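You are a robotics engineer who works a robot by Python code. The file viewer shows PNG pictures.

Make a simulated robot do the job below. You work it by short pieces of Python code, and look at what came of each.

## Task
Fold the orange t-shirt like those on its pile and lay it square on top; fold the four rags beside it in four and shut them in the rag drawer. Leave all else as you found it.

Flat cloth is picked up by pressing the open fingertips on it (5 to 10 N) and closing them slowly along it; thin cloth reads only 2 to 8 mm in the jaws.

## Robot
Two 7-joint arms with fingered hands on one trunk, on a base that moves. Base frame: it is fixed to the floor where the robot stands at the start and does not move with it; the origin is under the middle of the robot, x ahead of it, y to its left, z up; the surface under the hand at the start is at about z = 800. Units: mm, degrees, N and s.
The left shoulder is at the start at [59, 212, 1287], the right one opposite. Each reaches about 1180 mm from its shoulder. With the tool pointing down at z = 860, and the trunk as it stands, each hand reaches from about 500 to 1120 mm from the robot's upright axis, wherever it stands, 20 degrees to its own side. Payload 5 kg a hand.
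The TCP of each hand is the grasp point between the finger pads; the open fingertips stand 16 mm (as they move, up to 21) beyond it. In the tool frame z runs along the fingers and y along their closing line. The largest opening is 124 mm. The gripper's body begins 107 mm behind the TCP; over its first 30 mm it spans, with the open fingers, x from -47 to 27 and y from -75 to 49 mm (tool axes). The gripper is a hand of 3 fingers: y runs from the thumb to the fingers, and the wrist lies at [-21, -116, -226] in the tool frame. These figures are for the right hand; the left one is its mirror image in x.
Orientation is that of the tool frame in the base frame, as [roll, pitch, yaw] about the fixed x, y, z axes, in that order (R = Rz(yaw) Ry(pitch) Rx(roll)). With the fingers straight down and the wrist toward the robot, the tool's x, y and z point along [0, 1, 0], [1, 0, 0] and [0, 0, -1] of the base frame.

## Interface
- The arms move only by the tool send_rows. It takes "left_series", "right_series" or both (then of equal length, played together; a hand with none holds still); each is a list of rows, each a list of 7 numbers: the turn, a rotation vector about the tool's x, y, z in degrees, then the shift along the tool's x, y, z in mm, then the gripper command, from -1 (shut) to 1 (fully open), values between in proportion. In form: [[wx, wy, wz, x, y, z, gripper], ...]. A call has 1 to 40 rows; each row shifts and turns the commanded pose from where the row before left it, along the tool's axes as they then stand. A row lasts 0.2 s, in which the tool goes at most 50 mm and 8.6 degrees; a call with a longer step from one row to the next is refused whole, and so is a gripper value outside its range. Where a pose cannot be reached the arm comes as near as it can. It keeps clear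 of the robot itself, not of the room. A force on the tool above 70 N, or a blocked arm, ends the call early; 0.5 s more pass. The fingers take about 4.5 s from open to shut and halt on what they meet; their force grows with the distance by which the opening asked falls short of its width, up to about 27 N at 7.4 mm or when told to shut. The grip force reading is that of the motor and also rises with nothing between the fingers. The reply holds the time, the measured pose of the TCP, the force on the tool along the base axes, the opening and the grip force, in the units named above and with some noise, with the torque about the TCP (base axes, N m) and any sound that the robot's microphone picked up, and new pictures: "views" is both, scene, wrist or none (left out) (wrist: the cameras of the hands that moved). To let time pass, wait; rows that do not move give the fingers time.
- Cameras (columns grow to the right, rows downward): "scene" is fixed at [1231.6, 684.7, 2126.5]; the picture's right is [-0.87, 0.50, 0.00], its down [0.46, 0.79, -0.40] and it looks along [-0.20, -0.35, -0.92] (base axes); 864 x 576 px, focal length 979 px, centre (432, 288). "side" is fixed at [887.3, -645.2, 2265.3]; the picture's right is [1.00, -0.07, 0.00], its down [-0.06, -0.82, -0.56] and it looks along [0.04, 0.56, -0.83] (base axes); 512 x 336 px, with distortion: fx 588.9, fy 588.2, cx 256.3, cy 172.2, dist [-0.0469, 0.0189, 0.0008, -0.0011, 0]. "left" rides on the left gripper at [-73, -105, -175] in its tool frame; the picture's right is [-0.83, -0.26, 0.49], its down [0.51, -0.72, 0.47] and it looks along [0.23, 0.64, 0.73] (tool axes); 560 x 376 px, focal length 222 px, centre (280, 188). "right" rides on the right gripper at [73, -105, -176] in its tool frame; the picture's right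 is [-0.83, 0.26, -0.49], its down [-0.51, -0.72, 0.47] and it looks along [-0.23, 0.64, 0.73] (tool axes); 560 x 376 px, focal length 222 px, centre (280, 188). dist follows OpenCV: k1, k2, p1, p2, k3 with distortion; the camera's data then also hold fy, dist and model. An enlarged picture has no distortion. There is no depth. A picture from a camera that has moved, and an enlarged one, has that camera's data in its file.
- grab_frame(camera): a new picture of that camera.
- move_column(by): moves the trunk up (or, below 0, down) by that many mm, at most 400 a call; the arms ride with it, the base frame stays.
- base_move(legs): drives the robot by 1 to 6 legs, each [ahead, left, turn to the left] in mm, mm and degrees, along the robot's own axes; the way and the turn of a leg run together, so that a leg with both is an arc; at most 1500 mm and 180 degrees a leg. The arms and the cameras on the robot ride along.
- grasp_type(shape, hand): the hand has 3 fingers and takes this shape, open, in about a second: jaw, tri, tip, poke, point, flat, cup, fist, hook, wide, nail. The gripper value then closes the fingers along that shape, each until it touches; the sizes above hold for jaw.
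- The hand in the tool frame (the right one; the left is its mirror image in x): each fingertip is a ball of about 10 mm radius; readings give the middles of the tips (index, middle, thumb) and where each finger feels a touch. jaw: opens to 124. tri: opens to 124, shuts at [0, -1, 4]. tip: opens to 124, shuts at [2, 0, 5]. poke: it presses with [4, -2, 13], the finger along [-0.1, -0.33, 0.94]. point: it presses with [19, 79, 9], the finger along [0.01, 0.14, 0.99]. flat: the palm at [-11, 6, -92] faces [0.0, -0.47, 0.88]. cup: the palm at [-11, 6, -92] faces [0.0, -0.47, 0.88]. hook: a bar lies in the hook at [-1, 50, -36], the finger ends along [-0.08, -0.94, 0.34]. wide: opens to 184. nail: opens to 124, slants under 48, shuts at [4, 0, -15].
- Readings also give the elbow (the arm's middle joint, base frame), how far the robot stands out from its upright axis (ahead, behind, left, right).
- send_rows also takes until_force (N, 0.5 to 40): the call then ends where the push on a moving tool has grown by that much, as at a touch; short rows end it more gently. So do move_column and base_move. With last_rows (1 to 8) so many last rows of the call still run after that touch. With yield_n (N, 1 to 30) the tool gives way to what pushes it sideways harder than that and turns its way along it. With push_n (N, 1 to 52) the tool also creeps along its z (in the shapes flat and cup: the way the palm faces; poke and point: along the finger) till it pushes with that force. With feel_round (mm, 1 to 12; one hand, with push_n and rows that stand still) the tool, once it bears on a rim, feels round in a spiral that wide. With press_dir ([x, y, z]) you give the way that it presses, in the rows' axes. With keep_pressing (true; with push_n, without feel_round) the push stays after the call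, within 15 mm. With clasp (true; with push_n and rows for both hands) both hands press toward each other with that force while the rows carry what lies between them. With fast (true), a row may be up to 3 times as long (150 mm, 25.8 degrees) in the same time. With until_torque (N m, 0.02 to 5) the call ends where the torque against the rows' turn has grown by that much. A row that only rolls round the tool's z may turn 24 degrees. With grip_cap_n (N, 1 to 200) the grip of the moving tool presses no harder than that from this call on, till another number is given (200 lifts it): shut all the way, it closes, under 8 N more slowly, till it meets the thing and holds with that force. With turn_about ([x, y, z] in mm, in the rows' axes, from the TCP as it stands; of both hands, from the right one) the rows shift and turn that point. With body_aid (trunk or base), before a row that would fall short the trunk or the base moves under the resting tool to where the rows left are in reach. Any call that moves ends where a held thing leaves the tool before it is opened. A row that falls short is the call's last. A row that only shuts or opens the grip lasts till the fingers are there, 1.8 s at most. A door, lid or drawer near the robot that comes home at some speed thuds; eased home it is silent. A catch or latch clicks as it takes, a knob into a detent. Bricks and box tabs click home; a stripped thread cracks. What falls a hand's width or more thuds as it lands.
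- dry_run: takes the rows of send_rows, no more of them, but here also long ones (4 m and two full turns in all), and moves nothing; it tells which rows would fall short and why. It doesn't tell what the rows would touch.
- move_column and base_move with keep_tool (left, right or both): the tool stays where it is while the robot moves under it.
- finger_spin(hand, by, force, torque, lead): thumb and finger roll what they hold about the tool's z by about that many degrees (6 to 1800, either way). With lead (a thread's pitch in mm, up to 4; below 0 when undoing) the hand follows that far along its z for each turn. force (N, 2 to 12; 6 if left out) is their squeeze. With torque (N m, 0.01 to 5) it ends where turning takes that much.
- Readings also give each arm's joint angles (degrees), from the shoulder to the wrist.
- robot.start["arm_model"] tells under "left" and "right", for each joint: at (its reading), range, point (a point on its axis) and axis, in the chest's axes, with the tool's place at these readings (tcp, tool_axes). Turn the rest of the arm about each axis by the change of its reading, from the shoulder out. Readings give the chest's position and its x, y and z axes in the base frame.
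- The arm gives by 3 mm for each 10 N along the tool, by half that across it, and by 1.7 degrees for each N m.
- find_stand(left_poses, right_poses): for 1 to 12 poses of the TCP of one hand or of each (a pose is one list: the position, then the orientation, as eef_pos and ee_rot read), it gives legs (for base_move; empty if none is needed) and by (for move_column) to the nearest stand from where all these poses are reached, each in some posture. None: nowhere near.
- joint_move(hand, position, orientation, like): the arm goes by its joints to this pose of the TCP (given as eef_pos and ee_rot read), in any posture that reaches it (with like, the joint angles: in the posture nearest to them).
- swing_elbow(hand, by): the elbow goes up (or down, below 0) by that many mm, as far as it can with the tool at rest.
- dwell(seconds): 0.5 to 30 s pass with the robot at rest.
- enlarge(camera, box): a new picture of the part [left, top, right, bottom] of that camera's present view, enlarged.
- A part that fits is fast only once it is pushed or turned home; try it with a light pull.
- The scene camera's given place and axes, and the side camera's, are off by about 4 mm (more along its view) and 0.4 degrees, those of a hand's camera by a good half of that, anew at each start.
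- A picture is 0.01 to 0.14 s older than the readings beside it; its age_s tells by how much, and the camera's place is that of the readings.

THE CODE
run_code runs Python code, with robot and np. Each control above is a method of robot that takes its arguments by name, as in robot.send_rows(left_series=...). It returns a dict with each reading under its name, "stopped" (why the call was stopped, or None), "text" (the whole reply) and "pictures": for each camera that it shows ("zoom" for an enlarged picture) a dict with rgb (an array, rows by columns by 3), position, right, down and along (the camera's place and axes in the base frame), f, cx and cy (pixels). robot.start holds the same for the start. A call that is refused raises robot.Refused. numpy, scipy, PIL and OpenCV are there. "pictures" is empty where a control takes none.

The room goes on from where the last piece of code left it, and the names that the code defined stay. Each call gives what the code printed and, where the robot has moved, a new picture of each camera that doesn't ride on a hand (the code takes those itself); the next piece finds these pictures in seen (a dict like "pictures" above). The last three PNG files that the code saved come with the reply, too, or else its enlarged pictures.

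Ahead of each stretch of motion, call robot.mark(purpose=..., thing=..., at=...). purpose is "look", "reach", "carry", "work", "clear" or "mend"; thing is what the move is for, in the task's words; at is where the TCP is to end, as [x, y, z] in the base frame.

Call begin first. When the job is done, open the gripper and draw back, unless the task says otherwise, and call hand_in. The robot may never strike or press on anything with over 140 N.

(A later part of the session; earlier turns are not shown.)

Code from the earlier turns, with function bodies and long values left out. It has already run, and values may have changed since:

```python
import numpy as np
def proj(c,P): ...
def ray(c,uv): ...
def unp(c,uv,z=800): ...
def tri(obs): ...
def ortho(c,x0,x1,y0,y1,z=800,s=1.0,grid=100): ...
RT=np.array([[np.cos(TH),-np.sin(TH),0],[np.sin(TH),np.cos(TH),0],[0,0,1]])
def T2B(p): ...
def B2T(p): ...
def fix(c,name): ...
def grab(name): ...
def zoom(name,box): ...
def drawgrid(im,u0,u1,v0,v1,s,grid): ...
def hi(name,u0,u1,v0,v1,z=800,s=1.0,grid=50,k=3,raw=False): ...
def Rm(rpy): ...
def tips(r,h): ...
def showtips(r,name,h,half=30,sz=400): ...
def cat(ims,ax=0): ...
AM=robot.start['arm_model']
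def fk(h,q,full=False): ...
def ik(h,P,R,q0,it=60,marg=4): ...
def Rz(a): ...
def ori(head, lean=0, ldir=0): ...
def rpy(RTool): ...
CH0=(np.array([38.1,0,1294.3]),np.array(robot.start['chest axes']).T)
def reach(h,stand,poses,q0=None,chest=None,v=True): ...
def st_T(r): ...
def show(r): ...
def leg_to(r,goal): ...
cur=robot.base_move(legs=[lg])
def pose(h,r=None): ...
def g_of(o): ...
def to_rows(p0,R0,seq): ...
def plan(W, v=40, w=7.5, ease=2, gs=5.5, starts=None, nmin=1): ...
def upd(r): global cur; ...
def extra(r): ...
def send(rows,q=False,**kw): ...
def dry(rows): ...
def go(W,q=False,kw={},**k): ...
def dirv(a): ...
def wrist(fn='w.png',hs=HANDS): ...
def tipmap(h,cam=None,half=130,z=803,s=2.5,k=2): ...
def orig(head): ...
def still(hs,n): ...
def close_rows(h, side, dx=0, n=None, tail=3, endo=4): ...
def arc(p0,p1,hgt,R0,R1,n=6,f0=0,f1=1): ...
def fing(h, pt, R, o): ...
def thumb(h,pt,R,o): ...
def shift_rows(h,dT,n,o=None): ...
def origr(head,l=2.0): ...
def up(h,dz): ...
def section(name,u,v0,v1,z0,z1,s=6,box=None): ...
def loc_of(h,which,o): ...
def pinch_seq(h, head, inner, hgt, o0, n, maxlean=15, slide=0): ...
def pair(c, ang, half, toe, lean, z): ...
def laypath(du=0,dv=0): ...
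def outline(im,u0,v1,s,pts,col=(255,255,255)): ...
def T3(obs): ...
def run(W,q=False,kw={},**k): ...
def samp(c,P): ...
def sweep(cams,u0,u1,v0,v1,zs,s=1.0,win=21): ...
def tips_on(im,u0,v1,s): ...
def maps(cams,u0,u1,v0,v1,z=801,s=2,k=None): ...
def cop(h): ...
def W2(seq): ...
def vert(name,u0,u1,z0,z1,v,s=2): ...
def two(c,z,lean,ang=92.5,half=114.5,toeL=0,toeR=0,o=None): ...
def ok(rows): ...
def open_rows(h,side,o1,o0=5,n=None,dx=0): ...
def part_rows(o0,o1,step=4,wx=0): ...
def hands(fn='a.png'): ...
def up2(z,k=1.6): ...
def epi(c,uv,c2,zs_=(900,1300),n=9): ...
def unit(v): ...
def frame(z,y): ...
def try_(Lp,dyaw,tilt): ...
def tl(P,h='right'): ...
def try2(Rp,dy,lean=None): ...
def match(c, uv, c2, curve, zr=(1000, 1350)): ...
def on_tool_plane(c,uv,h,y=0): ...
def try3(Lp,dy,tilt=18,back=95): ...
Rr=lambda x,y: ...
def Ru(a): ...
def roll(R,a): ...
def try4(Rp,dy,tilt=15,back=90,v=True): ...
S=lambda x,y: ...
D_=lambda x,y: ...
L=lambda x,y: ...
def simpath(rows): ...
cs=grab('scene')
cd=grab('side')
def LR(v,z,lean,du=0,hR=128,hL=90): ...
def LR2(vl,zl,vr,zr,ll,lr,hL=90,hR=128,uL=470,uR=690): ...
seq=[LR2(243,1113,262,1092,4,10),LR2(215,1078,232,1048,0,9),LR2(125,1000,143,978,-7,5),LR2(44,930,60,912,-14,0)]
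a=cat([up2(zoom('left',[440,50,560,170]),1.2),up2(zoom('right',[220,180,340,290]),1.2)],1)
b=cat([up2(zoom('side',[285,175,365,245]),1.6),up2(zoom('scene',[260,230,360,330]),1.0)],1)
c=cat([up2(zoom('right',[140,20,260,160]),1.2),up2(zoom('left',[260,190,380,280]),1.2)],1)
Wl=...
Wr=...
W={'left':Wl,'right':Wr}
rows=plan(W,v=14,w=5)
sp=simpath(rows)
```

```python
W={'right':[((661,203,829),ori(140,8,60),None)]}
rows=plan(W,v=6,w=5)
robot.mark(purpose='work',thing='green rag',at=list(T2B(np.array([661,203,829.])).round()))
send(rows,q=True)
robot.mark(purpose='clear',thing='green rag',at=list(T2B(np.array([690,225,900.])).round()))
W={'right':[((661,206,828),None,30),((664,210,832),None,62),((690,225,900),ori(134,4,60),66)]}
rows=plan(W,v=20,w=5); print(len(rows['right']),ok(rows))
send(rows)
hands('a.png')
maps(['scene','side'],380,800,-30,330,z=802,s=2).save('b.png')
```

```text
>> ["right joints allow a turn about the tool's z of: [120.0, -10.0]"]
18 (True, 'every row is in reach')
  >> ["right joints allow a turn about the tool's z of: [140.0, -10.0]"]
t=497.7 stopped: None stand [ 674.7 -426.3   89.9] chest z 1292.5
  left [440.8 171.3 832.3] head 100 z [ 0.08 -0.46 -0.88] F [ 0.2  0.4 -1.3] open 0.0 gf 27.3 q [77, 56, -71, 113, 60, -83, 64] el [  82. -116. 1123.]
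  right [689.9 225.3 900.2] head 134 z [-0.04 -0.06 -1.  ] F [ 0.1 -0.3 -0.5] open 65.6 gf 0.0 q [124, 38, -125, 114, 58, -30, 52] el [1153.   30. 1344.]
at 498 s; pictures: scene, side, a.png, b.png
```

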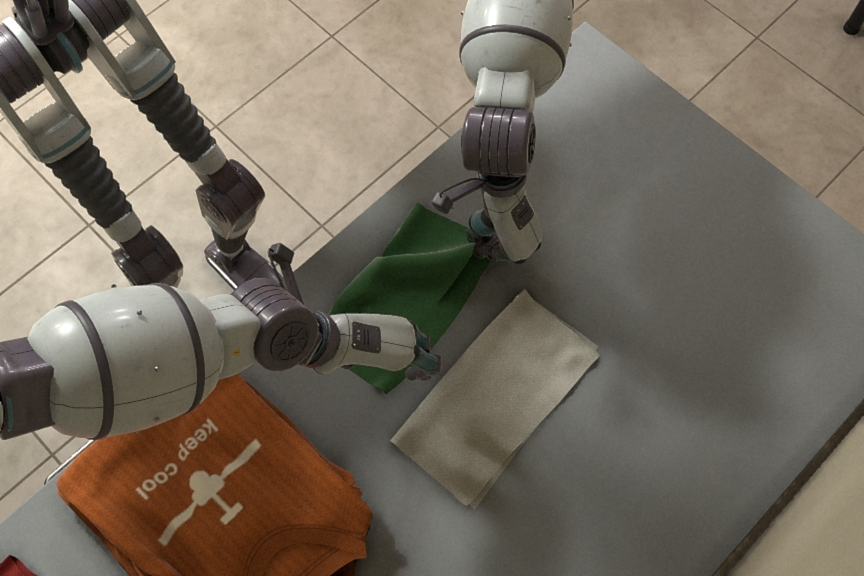

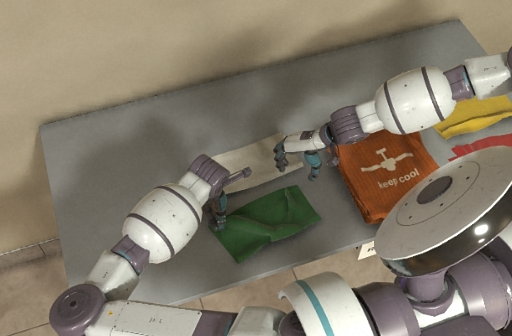

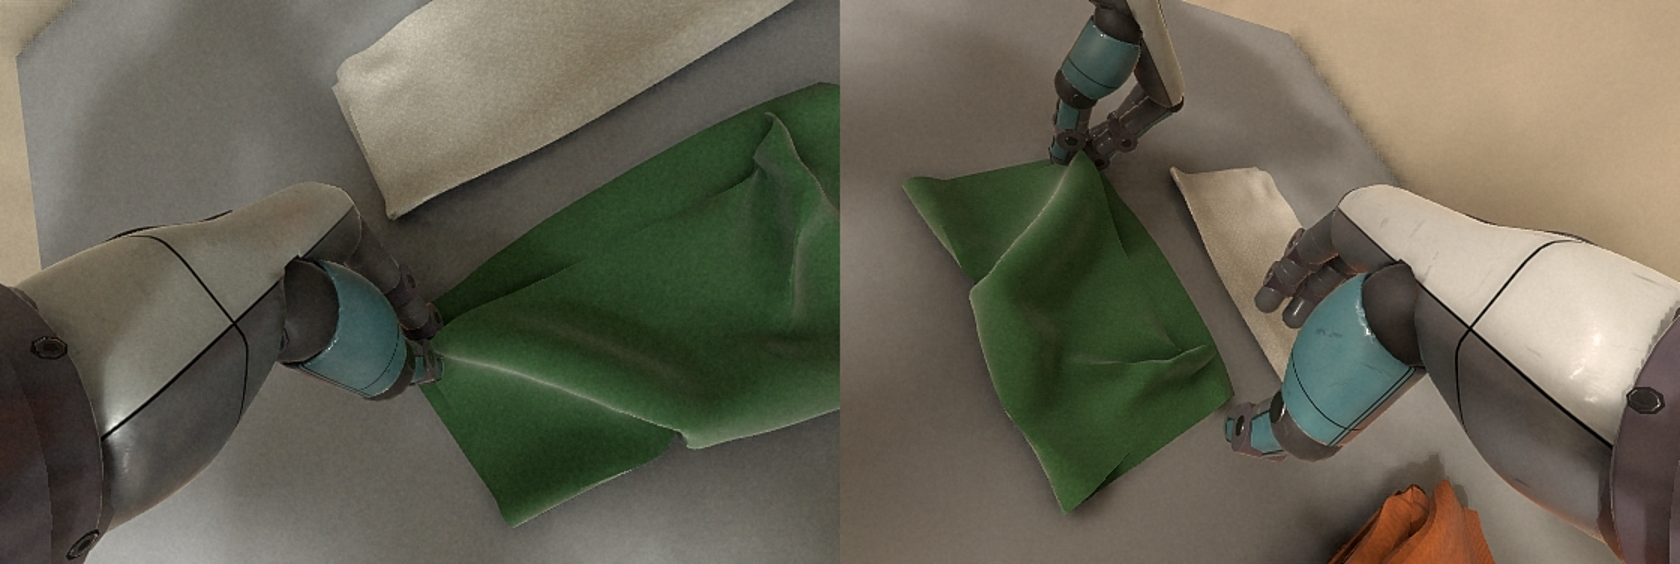

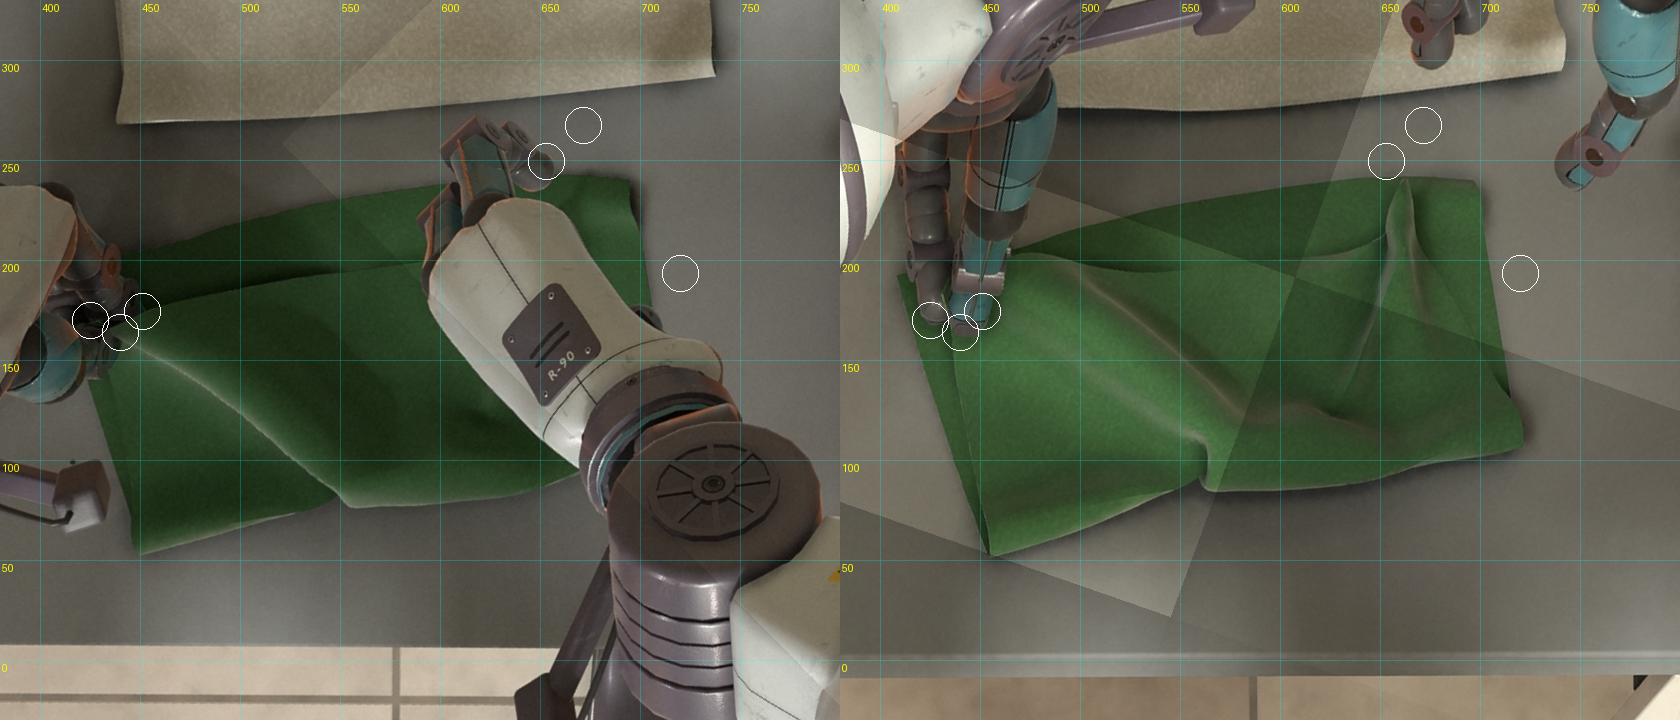

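```python
robot.mark(purpose='work',thing='green rag',at=list(T2B(np.array([426,177,827.])).round()))
send(plan({'left':[((426,177,827),origr(100,-28),None)]},v=6,w=5),q=True)
robot.mark(purpose='clear',thing='green rag',at=list(T2B(np.array([385,215,915.])).round()))
W={'left':[((425,178,827),None,14),((408,202,832),None,20),((385,215,915),origr(80,-12),34)]}
rows=plan(W,v=16,w=5); print(len(rows['left']),ok(rows))
send(rows)
hands('a.png')
maps(['scene','side'],380,800,-30,330,z=802,s=2).save('b.png')
```

```text
>> ["left joints allow a turn about the tool's z of: [210.0, -130.0]"]
13 (True, 'every row is in reach')
  >> ["left joints allow a turn about the tool's z of: [210.0, -130.0]"]
t=503.0 stopped: None stand [ 674.7 -426.3   89.9] chest z 1292.3
  left [384.6 215.2 914.5] head 80 z [-0.04 -0.2  -0.98] F [-0.1  0.2 -0.7] open 33.9 gf 0.0 q [80, 65, -67, 117, 58, -70, 42] el [  40. -160. 1172.]
  right [689.9 225.2 899.9] head 134 z [-0.04 -0.06 -1.  ] F [ 0.1 -0.4 -0.4] open 65.6 gf 0.1 q [124, 38, -125, 114, 58, -30, 52] el [1153.   30. 1344.]
at 503 s; pictures: scene, side, a.png, b.png
```

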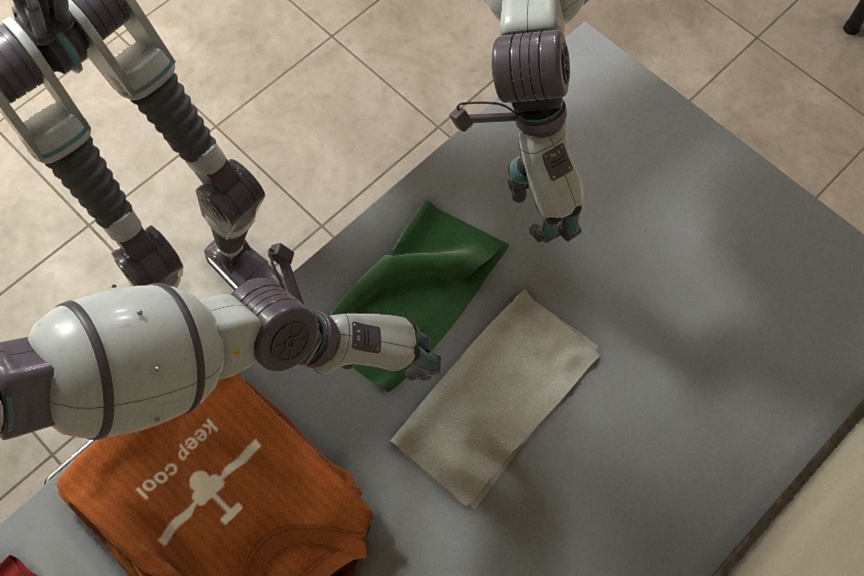

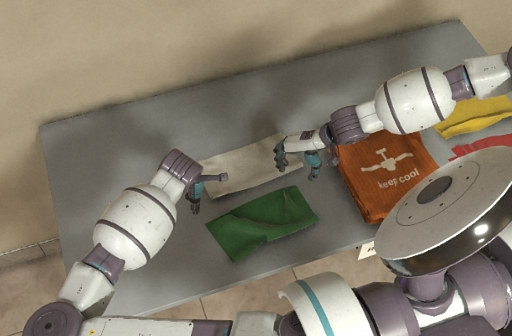

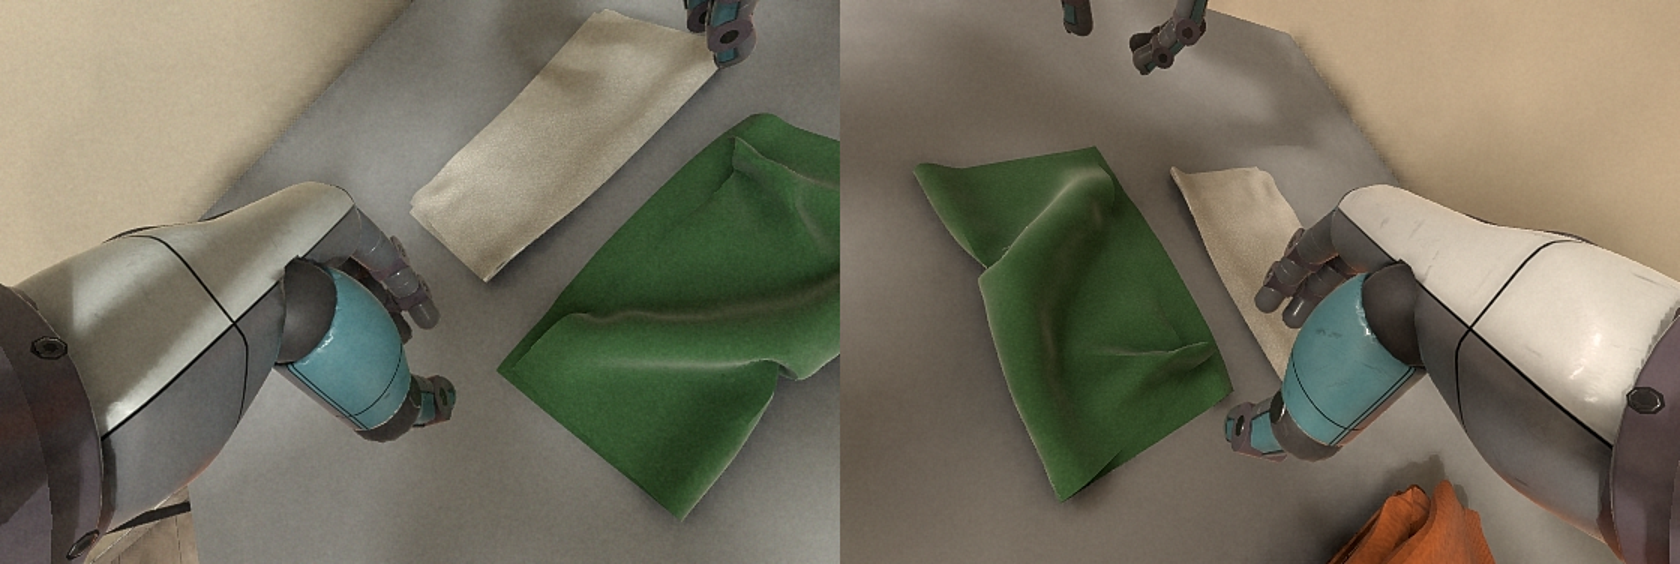

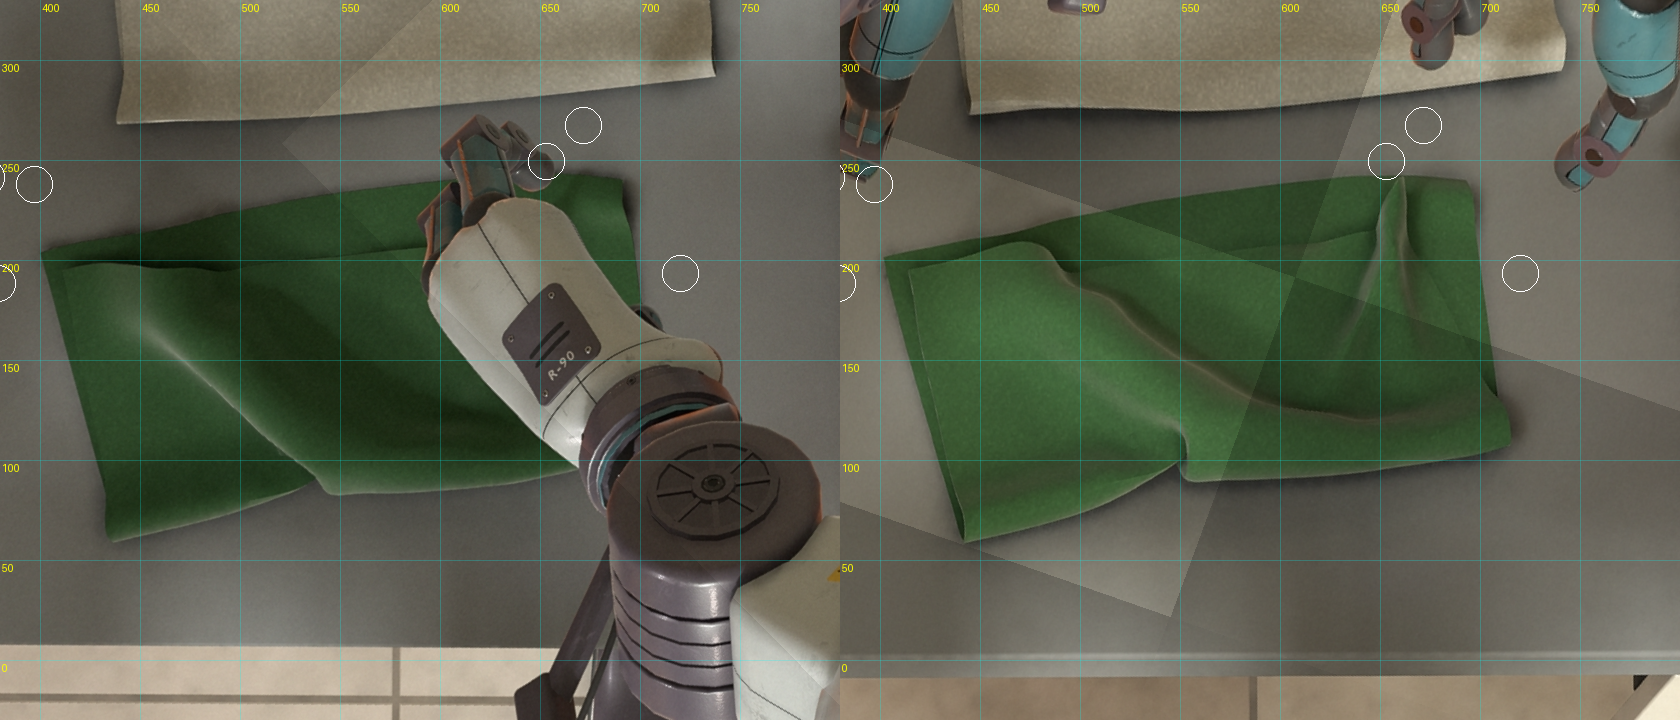

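```python
from scipy.spatial.transform import Rotation as Rot
def P6(p,R): return list(T2B(np.array(p,float)))+list(Rot.from_matrix(RT@R).as_euler('xyz',degrees=True))
def fs(L=[],Rr=[]):
    kw={}
    if L: kw['left_poses']=[P6(*x) for x in L]
    if Rr: kw['right_poses']=[P6(*x) for x in Rr]
    r=robot.find_stand(**kw); return r['text'][:300]
print([l for l in cur['text'].split('\n') if 'stands' in l or 'stand' in l])
for lean in (25,35,50):
    print(lean,fs(Rr=[((1040,-25,711),origr(90,lean)),((1040,-170,711),origr(90,lean)),((1040,-310,711),origr(90,lean))]))
print('red/yellow h0',fs(Rr=[((1350,125,820),ori(0)),((1350,315,820),ori(0))]))
print('red/yellow h180',fs(Rr=[((1350,125,820),ori(180)),((1350,315,820),ori(180))]))
print('g/w L h10',fs(L=[((565,160,820),ori(10)),((585,352,820),ori(5))]))
print('g/w R h10',fs(Rr=[((565,160,820),ori(10)),((585,352,820),ori(5))]))
for hd in (0,45,90,180):
    print('lay R',hd,fs(Rr=[((900,-130,700),ori(hd)),((1200,-130,700),ori(hd))]))
    print('lay L',hd,fs(L=[((900,-130,700),ori(hd)),((1050,-130,700),ori(hd))]))
z=zoom('side',[330,200,450,300]); up2(z,2).save('a.png')
z=zoom('scene',[0,330,260,576]); up2(z,1.5).save('b.png')
```

```text
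['stands out: [730.0, 260.0, 720.0, 570.0]']
25 legs: []
by: 0.0
35 legs: []
by: 0.0
50 legs: []
by: 0.0
red/yellow h0 legs: []
by: -100.0
red/yellow h180 legs: [[150.0, -150.0, 0.0]]
by: 0.0
g/w L h10 legs: []
by: -100.0
g/w R h10 legs: [[75.0, 75.0, 0.0]]
by: 0.0
lay R 0 legs: []
by: 0.0
lay L 0 legs: []
by: 0.0
lay R 45 legs: []
by: 0.0
lay L 45 legs: []
by: 0.0
lay R 90 legs: []
by: 0.0
lay L 90 legs: []
by: 0.0
lay R 180 legs: []
by: 0.0
lay L 180 legs: [[0.0, -75.0, 0.0]]
by: 0.0
at 503 s; pictures: scene, side, a.png, b.png
```

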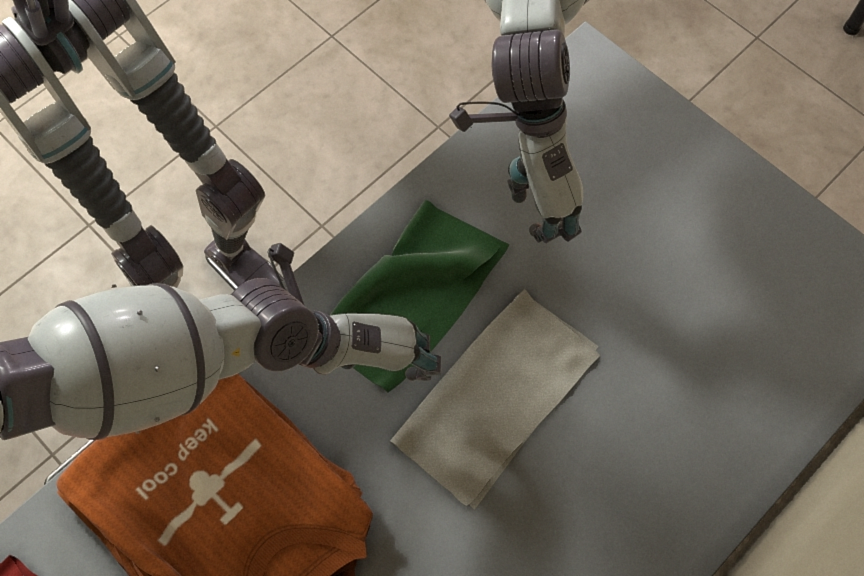

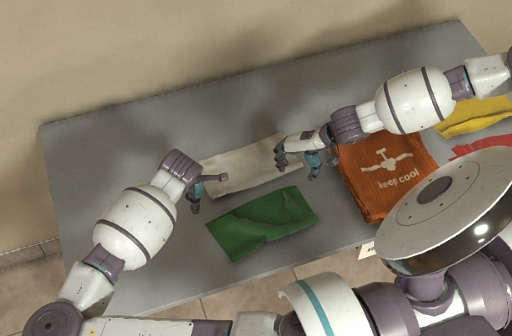

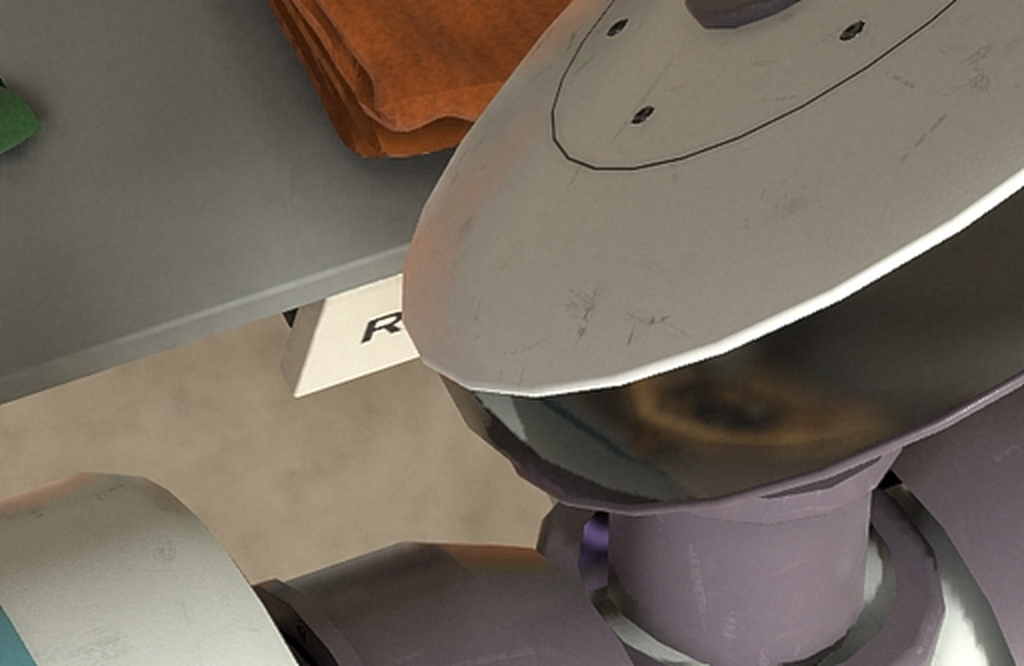

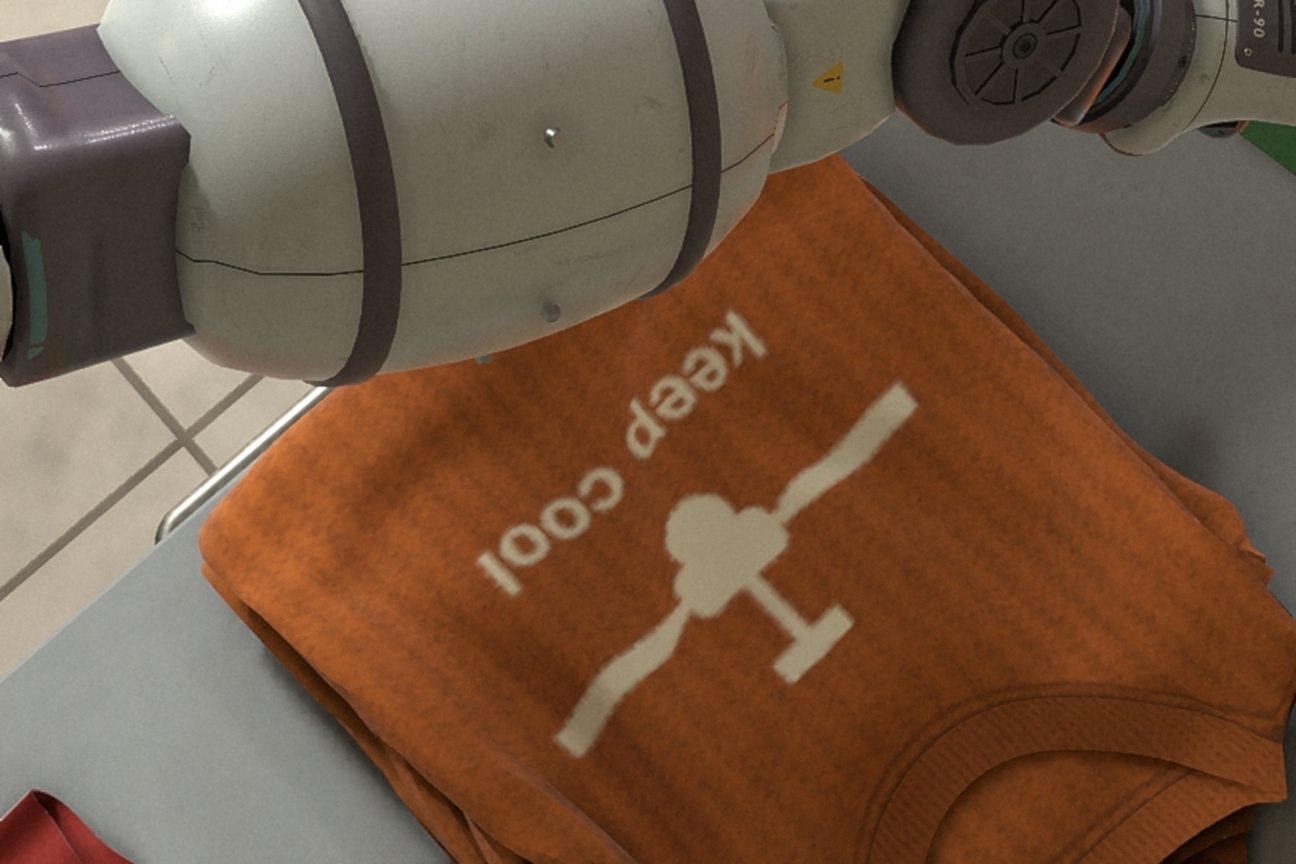

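```python
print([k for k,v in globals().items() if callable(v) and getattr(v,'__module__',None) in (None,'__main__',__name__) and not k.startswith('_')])
am=robot.start['arm_model']; 
import json
print(json.dumps(am['right'],default=lambda x:np.array(x).tolist())[:2500])
print([ (j['range']) for j in (am['left']['joints'] if 'joints' in am['left'] else am['left'])] if True else '')
print({k:cur[k] for k in cur if 'chest' in k})
print(B2T(cs['position']),B2T(cd['position']))
```

```text
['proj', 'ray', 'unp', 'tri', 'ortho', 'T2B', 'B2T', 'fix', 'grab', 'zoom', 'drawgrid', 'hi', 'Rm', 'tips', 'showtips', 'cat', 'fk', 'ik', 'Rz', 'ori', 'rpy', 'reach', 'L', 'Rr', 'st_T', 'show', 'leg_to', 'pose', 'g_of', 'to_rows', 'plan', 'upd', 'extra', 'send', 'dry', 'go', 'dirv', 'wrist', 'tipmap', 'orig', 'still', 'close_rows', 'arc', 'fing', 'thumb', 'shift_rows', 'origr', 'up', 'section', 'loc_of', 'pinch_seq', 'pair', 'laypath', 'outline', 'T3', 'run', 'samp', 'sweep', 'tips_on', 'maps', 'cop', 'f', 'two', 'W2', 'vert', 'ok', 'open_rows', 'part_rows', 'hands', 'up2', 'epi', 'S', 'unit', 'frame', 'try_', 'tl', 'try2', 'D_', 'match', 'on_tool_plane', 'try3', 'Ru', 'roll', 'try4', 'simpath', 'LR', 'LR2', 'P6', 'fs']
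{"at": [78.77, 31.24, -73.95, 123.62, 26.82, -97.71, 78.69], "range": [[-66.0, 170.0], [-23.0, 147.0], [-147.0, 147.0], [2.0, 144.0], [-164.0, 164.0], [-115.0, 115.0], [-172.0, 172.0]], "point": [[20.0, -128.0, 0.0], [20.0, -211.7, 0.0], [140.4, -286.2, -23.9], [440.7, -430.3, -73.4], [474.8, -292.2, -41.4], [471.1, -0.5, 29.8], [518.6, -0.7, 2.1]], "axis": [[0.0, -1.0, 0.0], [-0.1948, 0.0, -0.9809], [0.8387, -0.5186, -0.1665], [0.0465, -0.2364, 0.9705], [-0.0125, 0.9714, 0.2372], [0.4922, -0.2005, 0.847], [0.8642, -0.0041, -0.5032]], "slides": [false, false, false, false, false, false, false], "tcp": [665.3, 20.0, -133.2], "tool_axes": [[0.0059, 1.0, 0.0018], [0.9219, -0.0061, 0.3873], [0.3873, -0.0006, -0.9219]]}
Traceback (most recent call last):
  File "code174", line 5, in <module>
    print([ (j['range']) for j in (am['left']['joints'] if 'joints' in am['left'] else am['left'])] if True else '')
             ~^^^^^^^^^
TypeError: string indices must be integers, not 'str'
at 503 s; pictures: none, as the robot has not moved
```

```python
print({k:cur[k] for k in cur if 'chest' in k})
print(B2T(cs['position']),B2T(cd['position']))
```

```text
{'chest position': [1219.0, -307.4, 1292.3], 'chest axes': [[-0.2411, 0.8887, -0.3899], [-0.9651, -0.2618, 0.0], [-0.1021, 0.3763, 0.9208]]}
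[ 942.12278611  576.53300503 2126.5       ] [ 270.84852508 -621.70443658 2265.3       ]
at 503 s; pictures: none, as the robot has not moved
```

```python
cs_=None
print(CH0)
rng=np.random.default_rng(0)
def best(h,stand,p,R,n=8,dz=0):
    cp,cR=CH0; cp=np.array(cp)+[0,0,dz]; Rs=Rz(stand[2]); rg=np.array(AM[h]['range'])
    pl=Rs.T@(np.array(p,float)-[stand[0],stand[1],0]); P=cR.T@(pl-cp); RR=cR.T@Rs.T@R
    res=[]
    seeds=[[80,60,-67,110,50,-70,40],[120,38,-125,110,58,-30,50],[80,30,-74,100,0,-90,0],[100,50,-100,80,-40,-60,-30],[100,50,-100,80,100,-60,100],[60,30,-60,80,-80,-60,-60],[100,50,-100,80,-100,-60,0]]
    for m in (20,12,5):
        for s in seeds:
            q,e,a,el=ik(h,P,RR,s,it=40,marg=m)
            if e<2 and a<1: return m,q.round().astype(int).tolist(),(Rs@(cR@el+cp)+[stand[0],stand[1],0]).round()
    return 0,None,None
import itertools
for stand in [(675,-426,90),(800,-500,90),(950,-520,90)]:
    print('==',stand)
    for nm,p,hd in [('green',(560,160,820),10),('white',(585,352,820),5),('red',(1350,127,820),0),('yellow',(1350,315,820),0)]:
        for h in ('left','right'):
            for d in (0,180):
                m,q,el=best(h,stand,p,ori(hd+d))
                if m: print('  ',nm,h,hd+d,m,q,el)
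```

```text
(array([  38.1,    0. , 1294.3]), array([[ 0.9225,  0.    ,  0.386 ],
       [ 0.    ,  1.    ,  0.    ],
       [-0.386 ,  0.    ,  0.9225]]))
== (675, -426, 90)
   green left 10 20 [78, 54, -77, 111, 84, -50, -32] [  98. -109. 1116.]
   green left 190 20 [116, 22, -125, 105, -94, 94, 4] [ 315.   87. 1289.]
   green right 10 20 [114, -3, -121, 91, -93, 95, -5] [ 831.  107. 1276.]
   green right 190 20 [84, 27, -82, 98, 85, -57, -37] [1073.   19. 1076.]
   white left 5 20 [84, 35, -73, 76, 98, -61, -56] [ 220.   -0. 1100.]
   white left 185 20 [115, 10, -127, 72, -91, 90, -23] [ 410.  107. 1283.]
   white right 5 12 [103, -4, -109, 58, 72, -101, 149] [ 823.   98. 1198.]
   white right 185 20 [87, 17, -75, 66, 96, -63, -57] [ 994.   56. 1093.]
   red right 0 20 [62, 81, -63, 102, 43, -85, 120] [1353. -287. 1212.]
   red right 180 20 [70, 76, -66, 65, 125, -81, -112] [1342. -249. 1197.]
   yellow right 0 20 [74, 58, -59, 72, 36, -89, 103] [1276. -140. 1126.]
== (800, -500, 90)
   green left 10 20 [78, 57, -72, 96, 100, -55, -54] [ 203. -202. 1132.]
   green left 190 20 [117, 32, -127, 99, -100, 91, -11] [ 361.  -21. 1298.]
   green right 10 5 [100, -15, -105, 61, 71, -108, 158] [ 855.   -4. 1174.]
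   green right 190 20 [86, 10, -81, 76, 88, -58, -42] [1057.  -13. 1080.]
   white left 5 20 [87, 33, -68, 55, 104, -70, -75] [ 357.  -61. 1113.]
   white left 185 20 [106, 19, -112, 61, 72, -94, 141] [ 460.   14. 1222.]
   white right 185 12 [93, -10, -71, 23, 98, -66, -74] [ 897.   -2. 1138.]
   red right 0 20 [83, 68, -82, 101, 45, -95, 128] [1443. -259. 1186.]
   red right 180 20 [74, 69, -65, 73, 119, -76, -98] [1446. -276. 1170.]
   yellow right 0 20 [80, 46, -63, 67, 34, -95, 108] [1332. -134. 1108.]
== (950, -520, 90)
   green left 10 20 [76, 63, -68, 84, 111, -62, -73] [ 329. -255. 1148.]
   green left 190 20 [117, 45, -127, 96, -108, 89, -25] [ 421. -104. 1293.]
   green right 190 12 [88, -11, -80, 51, 88, -58, -48] [1038.  -41. 1096.]
   white left 5 20 [90, 32, -66, 33, 108, -80, -93] [ 512.  -69. 1135.]
   white left 185 20 [101, 30, -100, 58, 60, -93, 128] [ 531.  -41. 1191.]
   red left 0 12 [86, -7, -82, 63, 77, -53, -27] [ 835.  -40. 1082.]
   red right 0 20 [111, 53, -118, 104, 60, -93, 149] [1524. -151. 1261.]
   red right 180 20 [75, 64, -68, 86, 113, -68, -82] [1578. -266. 1154.]
   yellow right 0 20 [98, 38, -95, 69, 53, -94, 126] [1430.  -80. 1182.]
   yellow right 180 20 [88, 38, -66, 40, 109, -82, -96] [1430.  -97. 1132.]
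at 503 s; pictures: none, as the robot has not moved
```

```python
Rg=origr(90,35); zt=Rg[:,2]
pg=np.array([1045,-33,715.])
pre=pg-zt*75
W={'right':[((730,90,950),origr(125,5),56),((870,-110,900),origr(105,20),48),((1010,-120,815),origr(93,32),44),(pre,Rg,44)]}
rows=plan(W,v=40,w=7); print(len(rows['right']),ok(rows),pre)
W2_={'right':W['right']+[(pg,Rg,44),(pg+[0,-150,0],Rg,None),(pg+[0,-320,0],Rg,None)]}
r2=plan(W2_,v=48,w=8); print(len(r2['right']),ok(r2))
```

```text
19 (False, 'right hand would fall short: row 6, 7, 8, 9, 10, 11, 12, 13 (row 6: joint 4 at its end (1 is at the shoulder); short by 17.0 mm and 2.0 degrees; another posture of the arm reaches the last pose; with body_aid the robot l') [1045.          -76.01823273  776.43640332]
24 (False, 'right hand would fall short: row 5, 6, 7, 8, 9, 10, 11, 21, 22, 23, 24 (row 5: joint 4 at its end (1 is at the shoulder); short by 17.0 mm and 2.0 degrees; another posture of the arm reaches the last pose; with body_aid ')
at 503 s; pictures: scene, side
```

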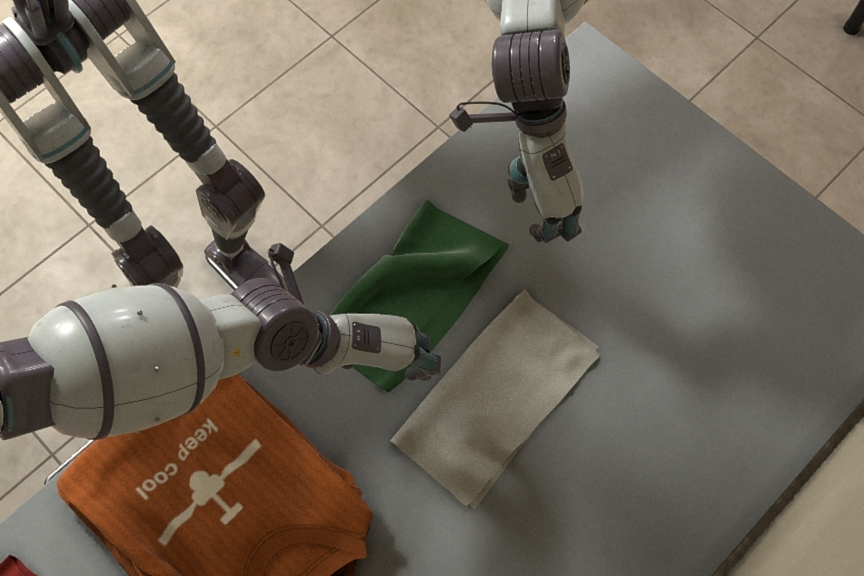

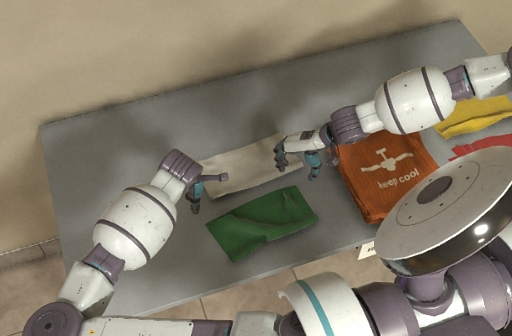

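```python
S0=st_T(cur)
def emu(stand,W,v=48,w=8,full=False):
    # dry-run W as if the robot stood at 'stand' with its present arm postures
    S0=st_T(cur); A=Rz(S0[2]-stand[2])
    W_={h:[(None if p is None else A@(np.array(p,float)-[stand[0],stand[1],0])+[S0[0],S0[1],0],None if R is None else A@R,o) for p,R,o in wp] for h,wp in W.items()}
    r=plan(W_,v=v,w=w,gs=100,ease=0); n=len(next(iter(r.values())))
    t=robot.dry_run(**{h+'_series':x[:40] for h,x in r.items()})['text']
    return n,t.split('\n')[0][:(600 if full else 170)]
for stand in [(780,-540,90),(800,-560,90),(850,-545,90)]:
    print('==',stand)
    for nm,h,p,hd in [('green','left',(560,160,820),10),('white','left',(585,352,820),5),('red','right',(1350,127,820),0),('yellow','right',(1350,315,820),0),('yellow','right',(1350,315,980),0)]:
        print('  ',nm,best(h,stand,p,ori(hd)))
    for ug,ln in ((1050,35),(1090,35),(1050,22),(1090,22)):
        Rg=origr(90,ln); pg=np.array([ug,-33,715.])
        print('  pull',ug,ln,emu(stand,{'right':[((830,90,965),origr(125,0),None),((980,0,940),origr(105,0),None),((ug,-75,850),origr(93,ln*.6),None),(pg-Rg[:,2]*70,Rg,None),(pg,Rg,None),(pg+[0,-150,0],Rg,None),(pg+[0,-320,0],Rg,None)]}))
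```

```text
== (780, -540, 90)
   green (20, [80, 52, -72, 90, 100, -57, -55], array([ 211., -209., 1121.]))
   white (20, [89, 25, -68, 42, 104, -72, -80], array([ 395.,  -67., 1122.]))
   red (20, [78, 65, -74, 94, 43, -95, 122], array([1410., -284., 1162.]))
   yellow (20, [82, 40, -59, 55, 29, -91, 101], array([1277., -143., 1104.]))
   yellow (20, [107, 48, -91, 64, 53, -95, 107], array([1323., -138., 1252.]))
  pull 1050 35 (19, 'right hand would fall short: row 7, 8, 9, 15, 16, 17, 18, 19 (row 7: joint 4 at its end (1 is at the shoulder); short by 19.0 mm and 3.0 degrees; another posture of the a')
  pull 1090 35 (19, 'right hand would fall short: row 7, 8 (row 7: joint 4 at its end (1 is at the shoulder); short by 11.0 mm and 1.0 degrees; another posture of the arm reaches the last pos')
  pull 1050 22 (18, 'right hand would fall short: row 7, 8, 16, 17, 18 (row 7: joint 4 at its end (1 is at the shoulder); short by 18.0 mm and 2.0 degrees; another posture of the arm reaches ')
  pull 1090 22 (19, 'right hand would fall short: row 8 (row 8: joint 4 at its end (1 is at the shoulder); short by 23.0 mm and 2.0 degrees; another posture of the arm reaches the last pose; ')
== (800, -560, 90)
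   green (20, [80, 51, -71, 86, 102, -59, -58], array([ 235., -224., 1121.]))
   white (20, [91, 21, -67, 30, 105, -75, -86], array([ 448.,  -71., 1134.]))
   red (20, [83, 62, -80, 92, 44, -95, 123], array([1418., -278., 1168.]))
   yellow (20, [83, 37, -60, 51, 28, -91, 101], array([1272., -144., 1106.]))
   yellow (20, [107, 44, -91, 60, 53, -95, 106], array([1321., -139., 1251.]))
  pull 1050 35 (19, 'right hand would fall short: row 8 (row 8: joint 4 at its end (1 is at the shoulder); short by 35.0 mm and 6.0 degrees; another posture of the arm reaches the last pose; ')
  pull 1090 35 (19, 'every row is in reach')
  pull 1050 22 (18, 'every row is in reach')
  pull 1090 22 (19, 'every row is in reach')
== (850, -545, 90)
   green (20, [79, 56, -70, 86, 105, -60, -63], array([ 262., -235., 1130.]))
   white (20, [90, 26, -67, 34, 106, -76, -87], array([ 459.,  -72., 1131.]))
   red (20, [94, 61, -94, 97, 50, -95, 132], array([1463., -241., 1199.]))
   yellow (20, [86, 39, -71, 59, 37, -94, 110], array([1336., -131., 1123.]))
   yellow (20, [113, 44, -102, 68, 61, -95, 115], array([1370., -121., 1282.]))
  pull 1050 35 (19, 'right hand would fall short: row 7, 8, 9, 15, 16, 17, 18, 19 (row 7: joint 4 at its end (1 is at the shoulder); short by 16.0 mm and 3.0 degrees; another posture of the a')
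  pull 1090 35 (20, 'right hand would fall short: row 8, 9, 10, 16, 17, 18, 19, 20 (row 8: joint 4 at its end (1 is at the shoulder); short by 46.0 mm and 6.0 degrees; another posture of the ')
  pull 1050 22 (19, 'right hand would fall short: row 8, 9, 16, 17, 18, 19 (row 8: joint 4 at its end (1 is at the shoulder); short by 46.0 mm and 5.0 degrees; another posture of the arm reac')
  pull 1090 22 (19, 'right hand would fall short: row 8, 9, 16, 17, 18, 19 (row 8: joint 4 at its end (1 is at the shoulder); short by 46.0 mm and 4.0 degrees; another posture of the arm reac')
at 503 s; pictures: scene, side
```

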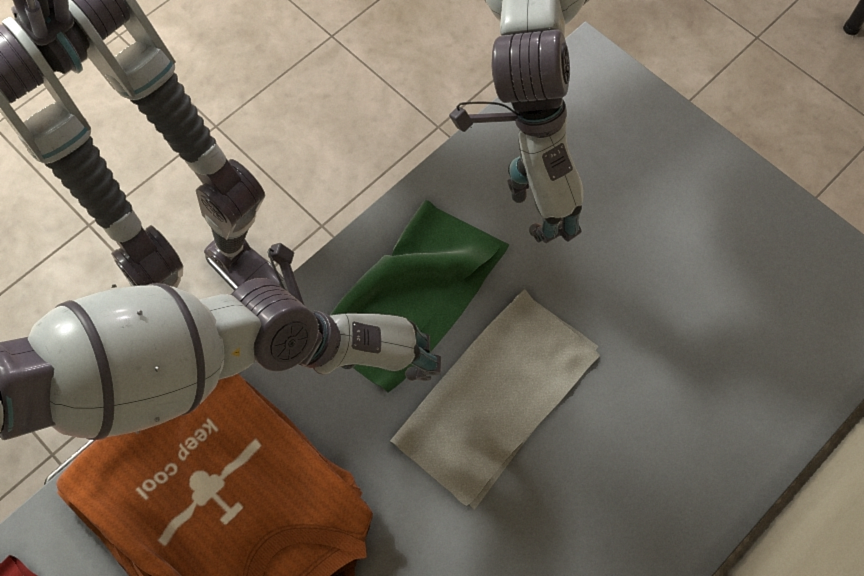

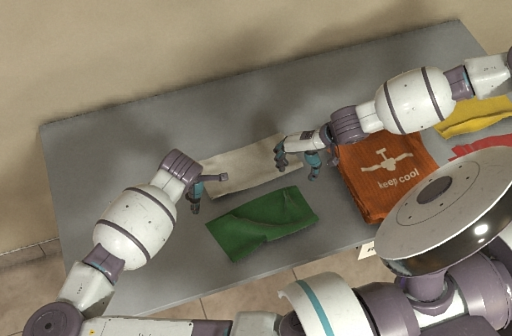

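```python
W={'right':[((760,200,955),origr(125,0),56),((935,130,965),origr(102,-3),44)]}
rows=plan(W,v=40,w=7); print(len(rows['right']),ok(rows)); assert ok(rows)[0]
robot.mark(purpose='reach',thing='rag drawer',at=list(T2B(np.array([1050,0,965.])).round()))
send(rows,q=True)
r=upd(robot.base_move(legs=[leg_to(cur,(792,-556,90))])); print(extra(r)); show(cur)
hands('a.png')
```

```text
10 (True, 'every row is in reach')
  >> ["right joints allow a turn about the tool's z of: [110.0, -220.0]"]
[]
t=507.6 stopped: None stand [ 789.4 -548.9   89.6] chest z 1292.3
  left [505.7  91.4 915.1] head 80 z [-0.04 -0.2  -0.98] F [ 0.3  0.  -0.4] open 33.9 gf 0.1 q [80, 65, -67, 117, 58, -70, 42] el [ 159. -283. 1172.]
  right [1055.4    4.7  965.7] head 102 z [ 0.01 -0.05 -1.  ] F [ 0.2 -0.5 -0.5] open 44.2 gf 0.0 q [131, 73, -124, 136, 50, -56, 63] el [1453. -327. 1317.]
at 508 s; pictures: scene, side, a.png
```

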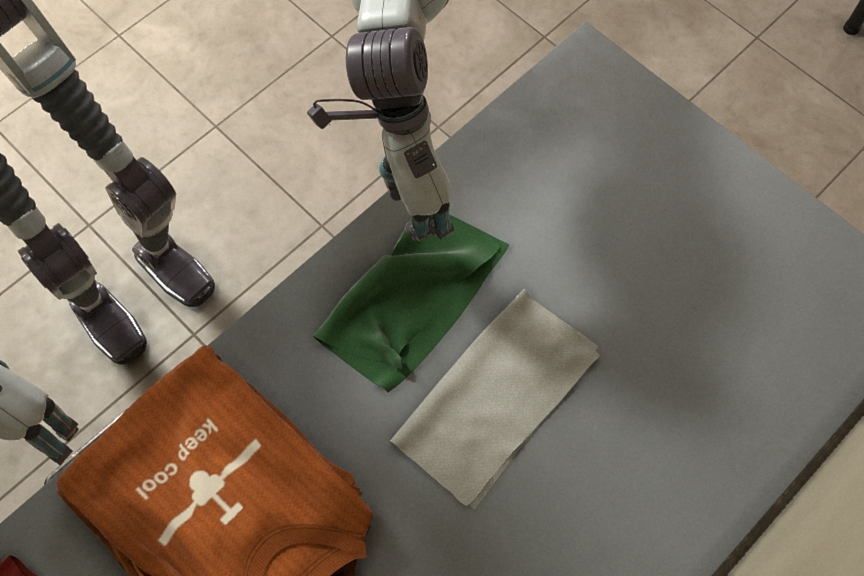

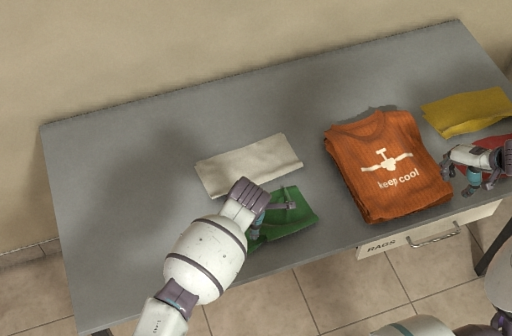

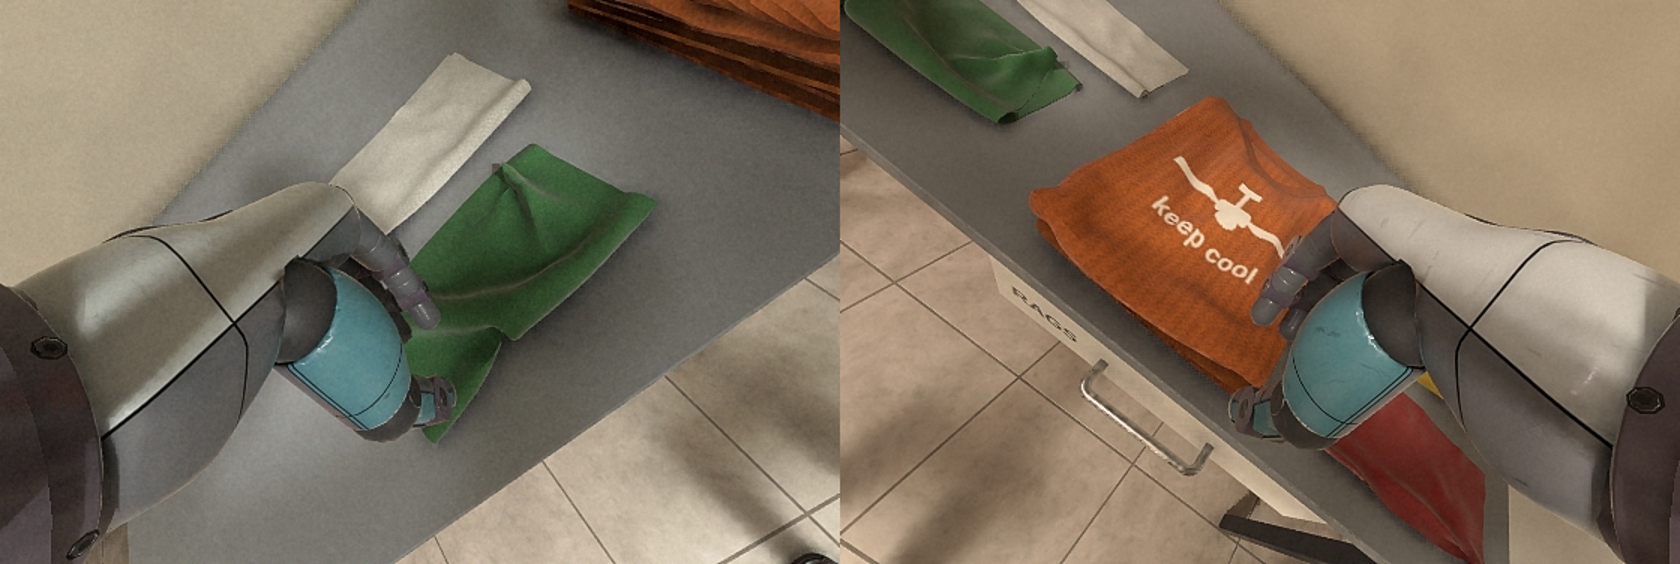

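```python
zs=zoom('side',[395,205,475,258]); zr=zoom('right',[140,225,275,325]); zc=zoom('scene',[20,400,140,500])
up2(zs,2).save('a.png'); up2(zr,2).save('b.png'); up2(zc,1).save('c.png')
print(zs['rgb'].shape,zr['rgb'].shape,zc['rgb'].shape)
```

```text
(333, 512, 3) (376, 560, 3) (576, 864, 3)
at 508 s; pictures: a.png, b.png, c.png
```

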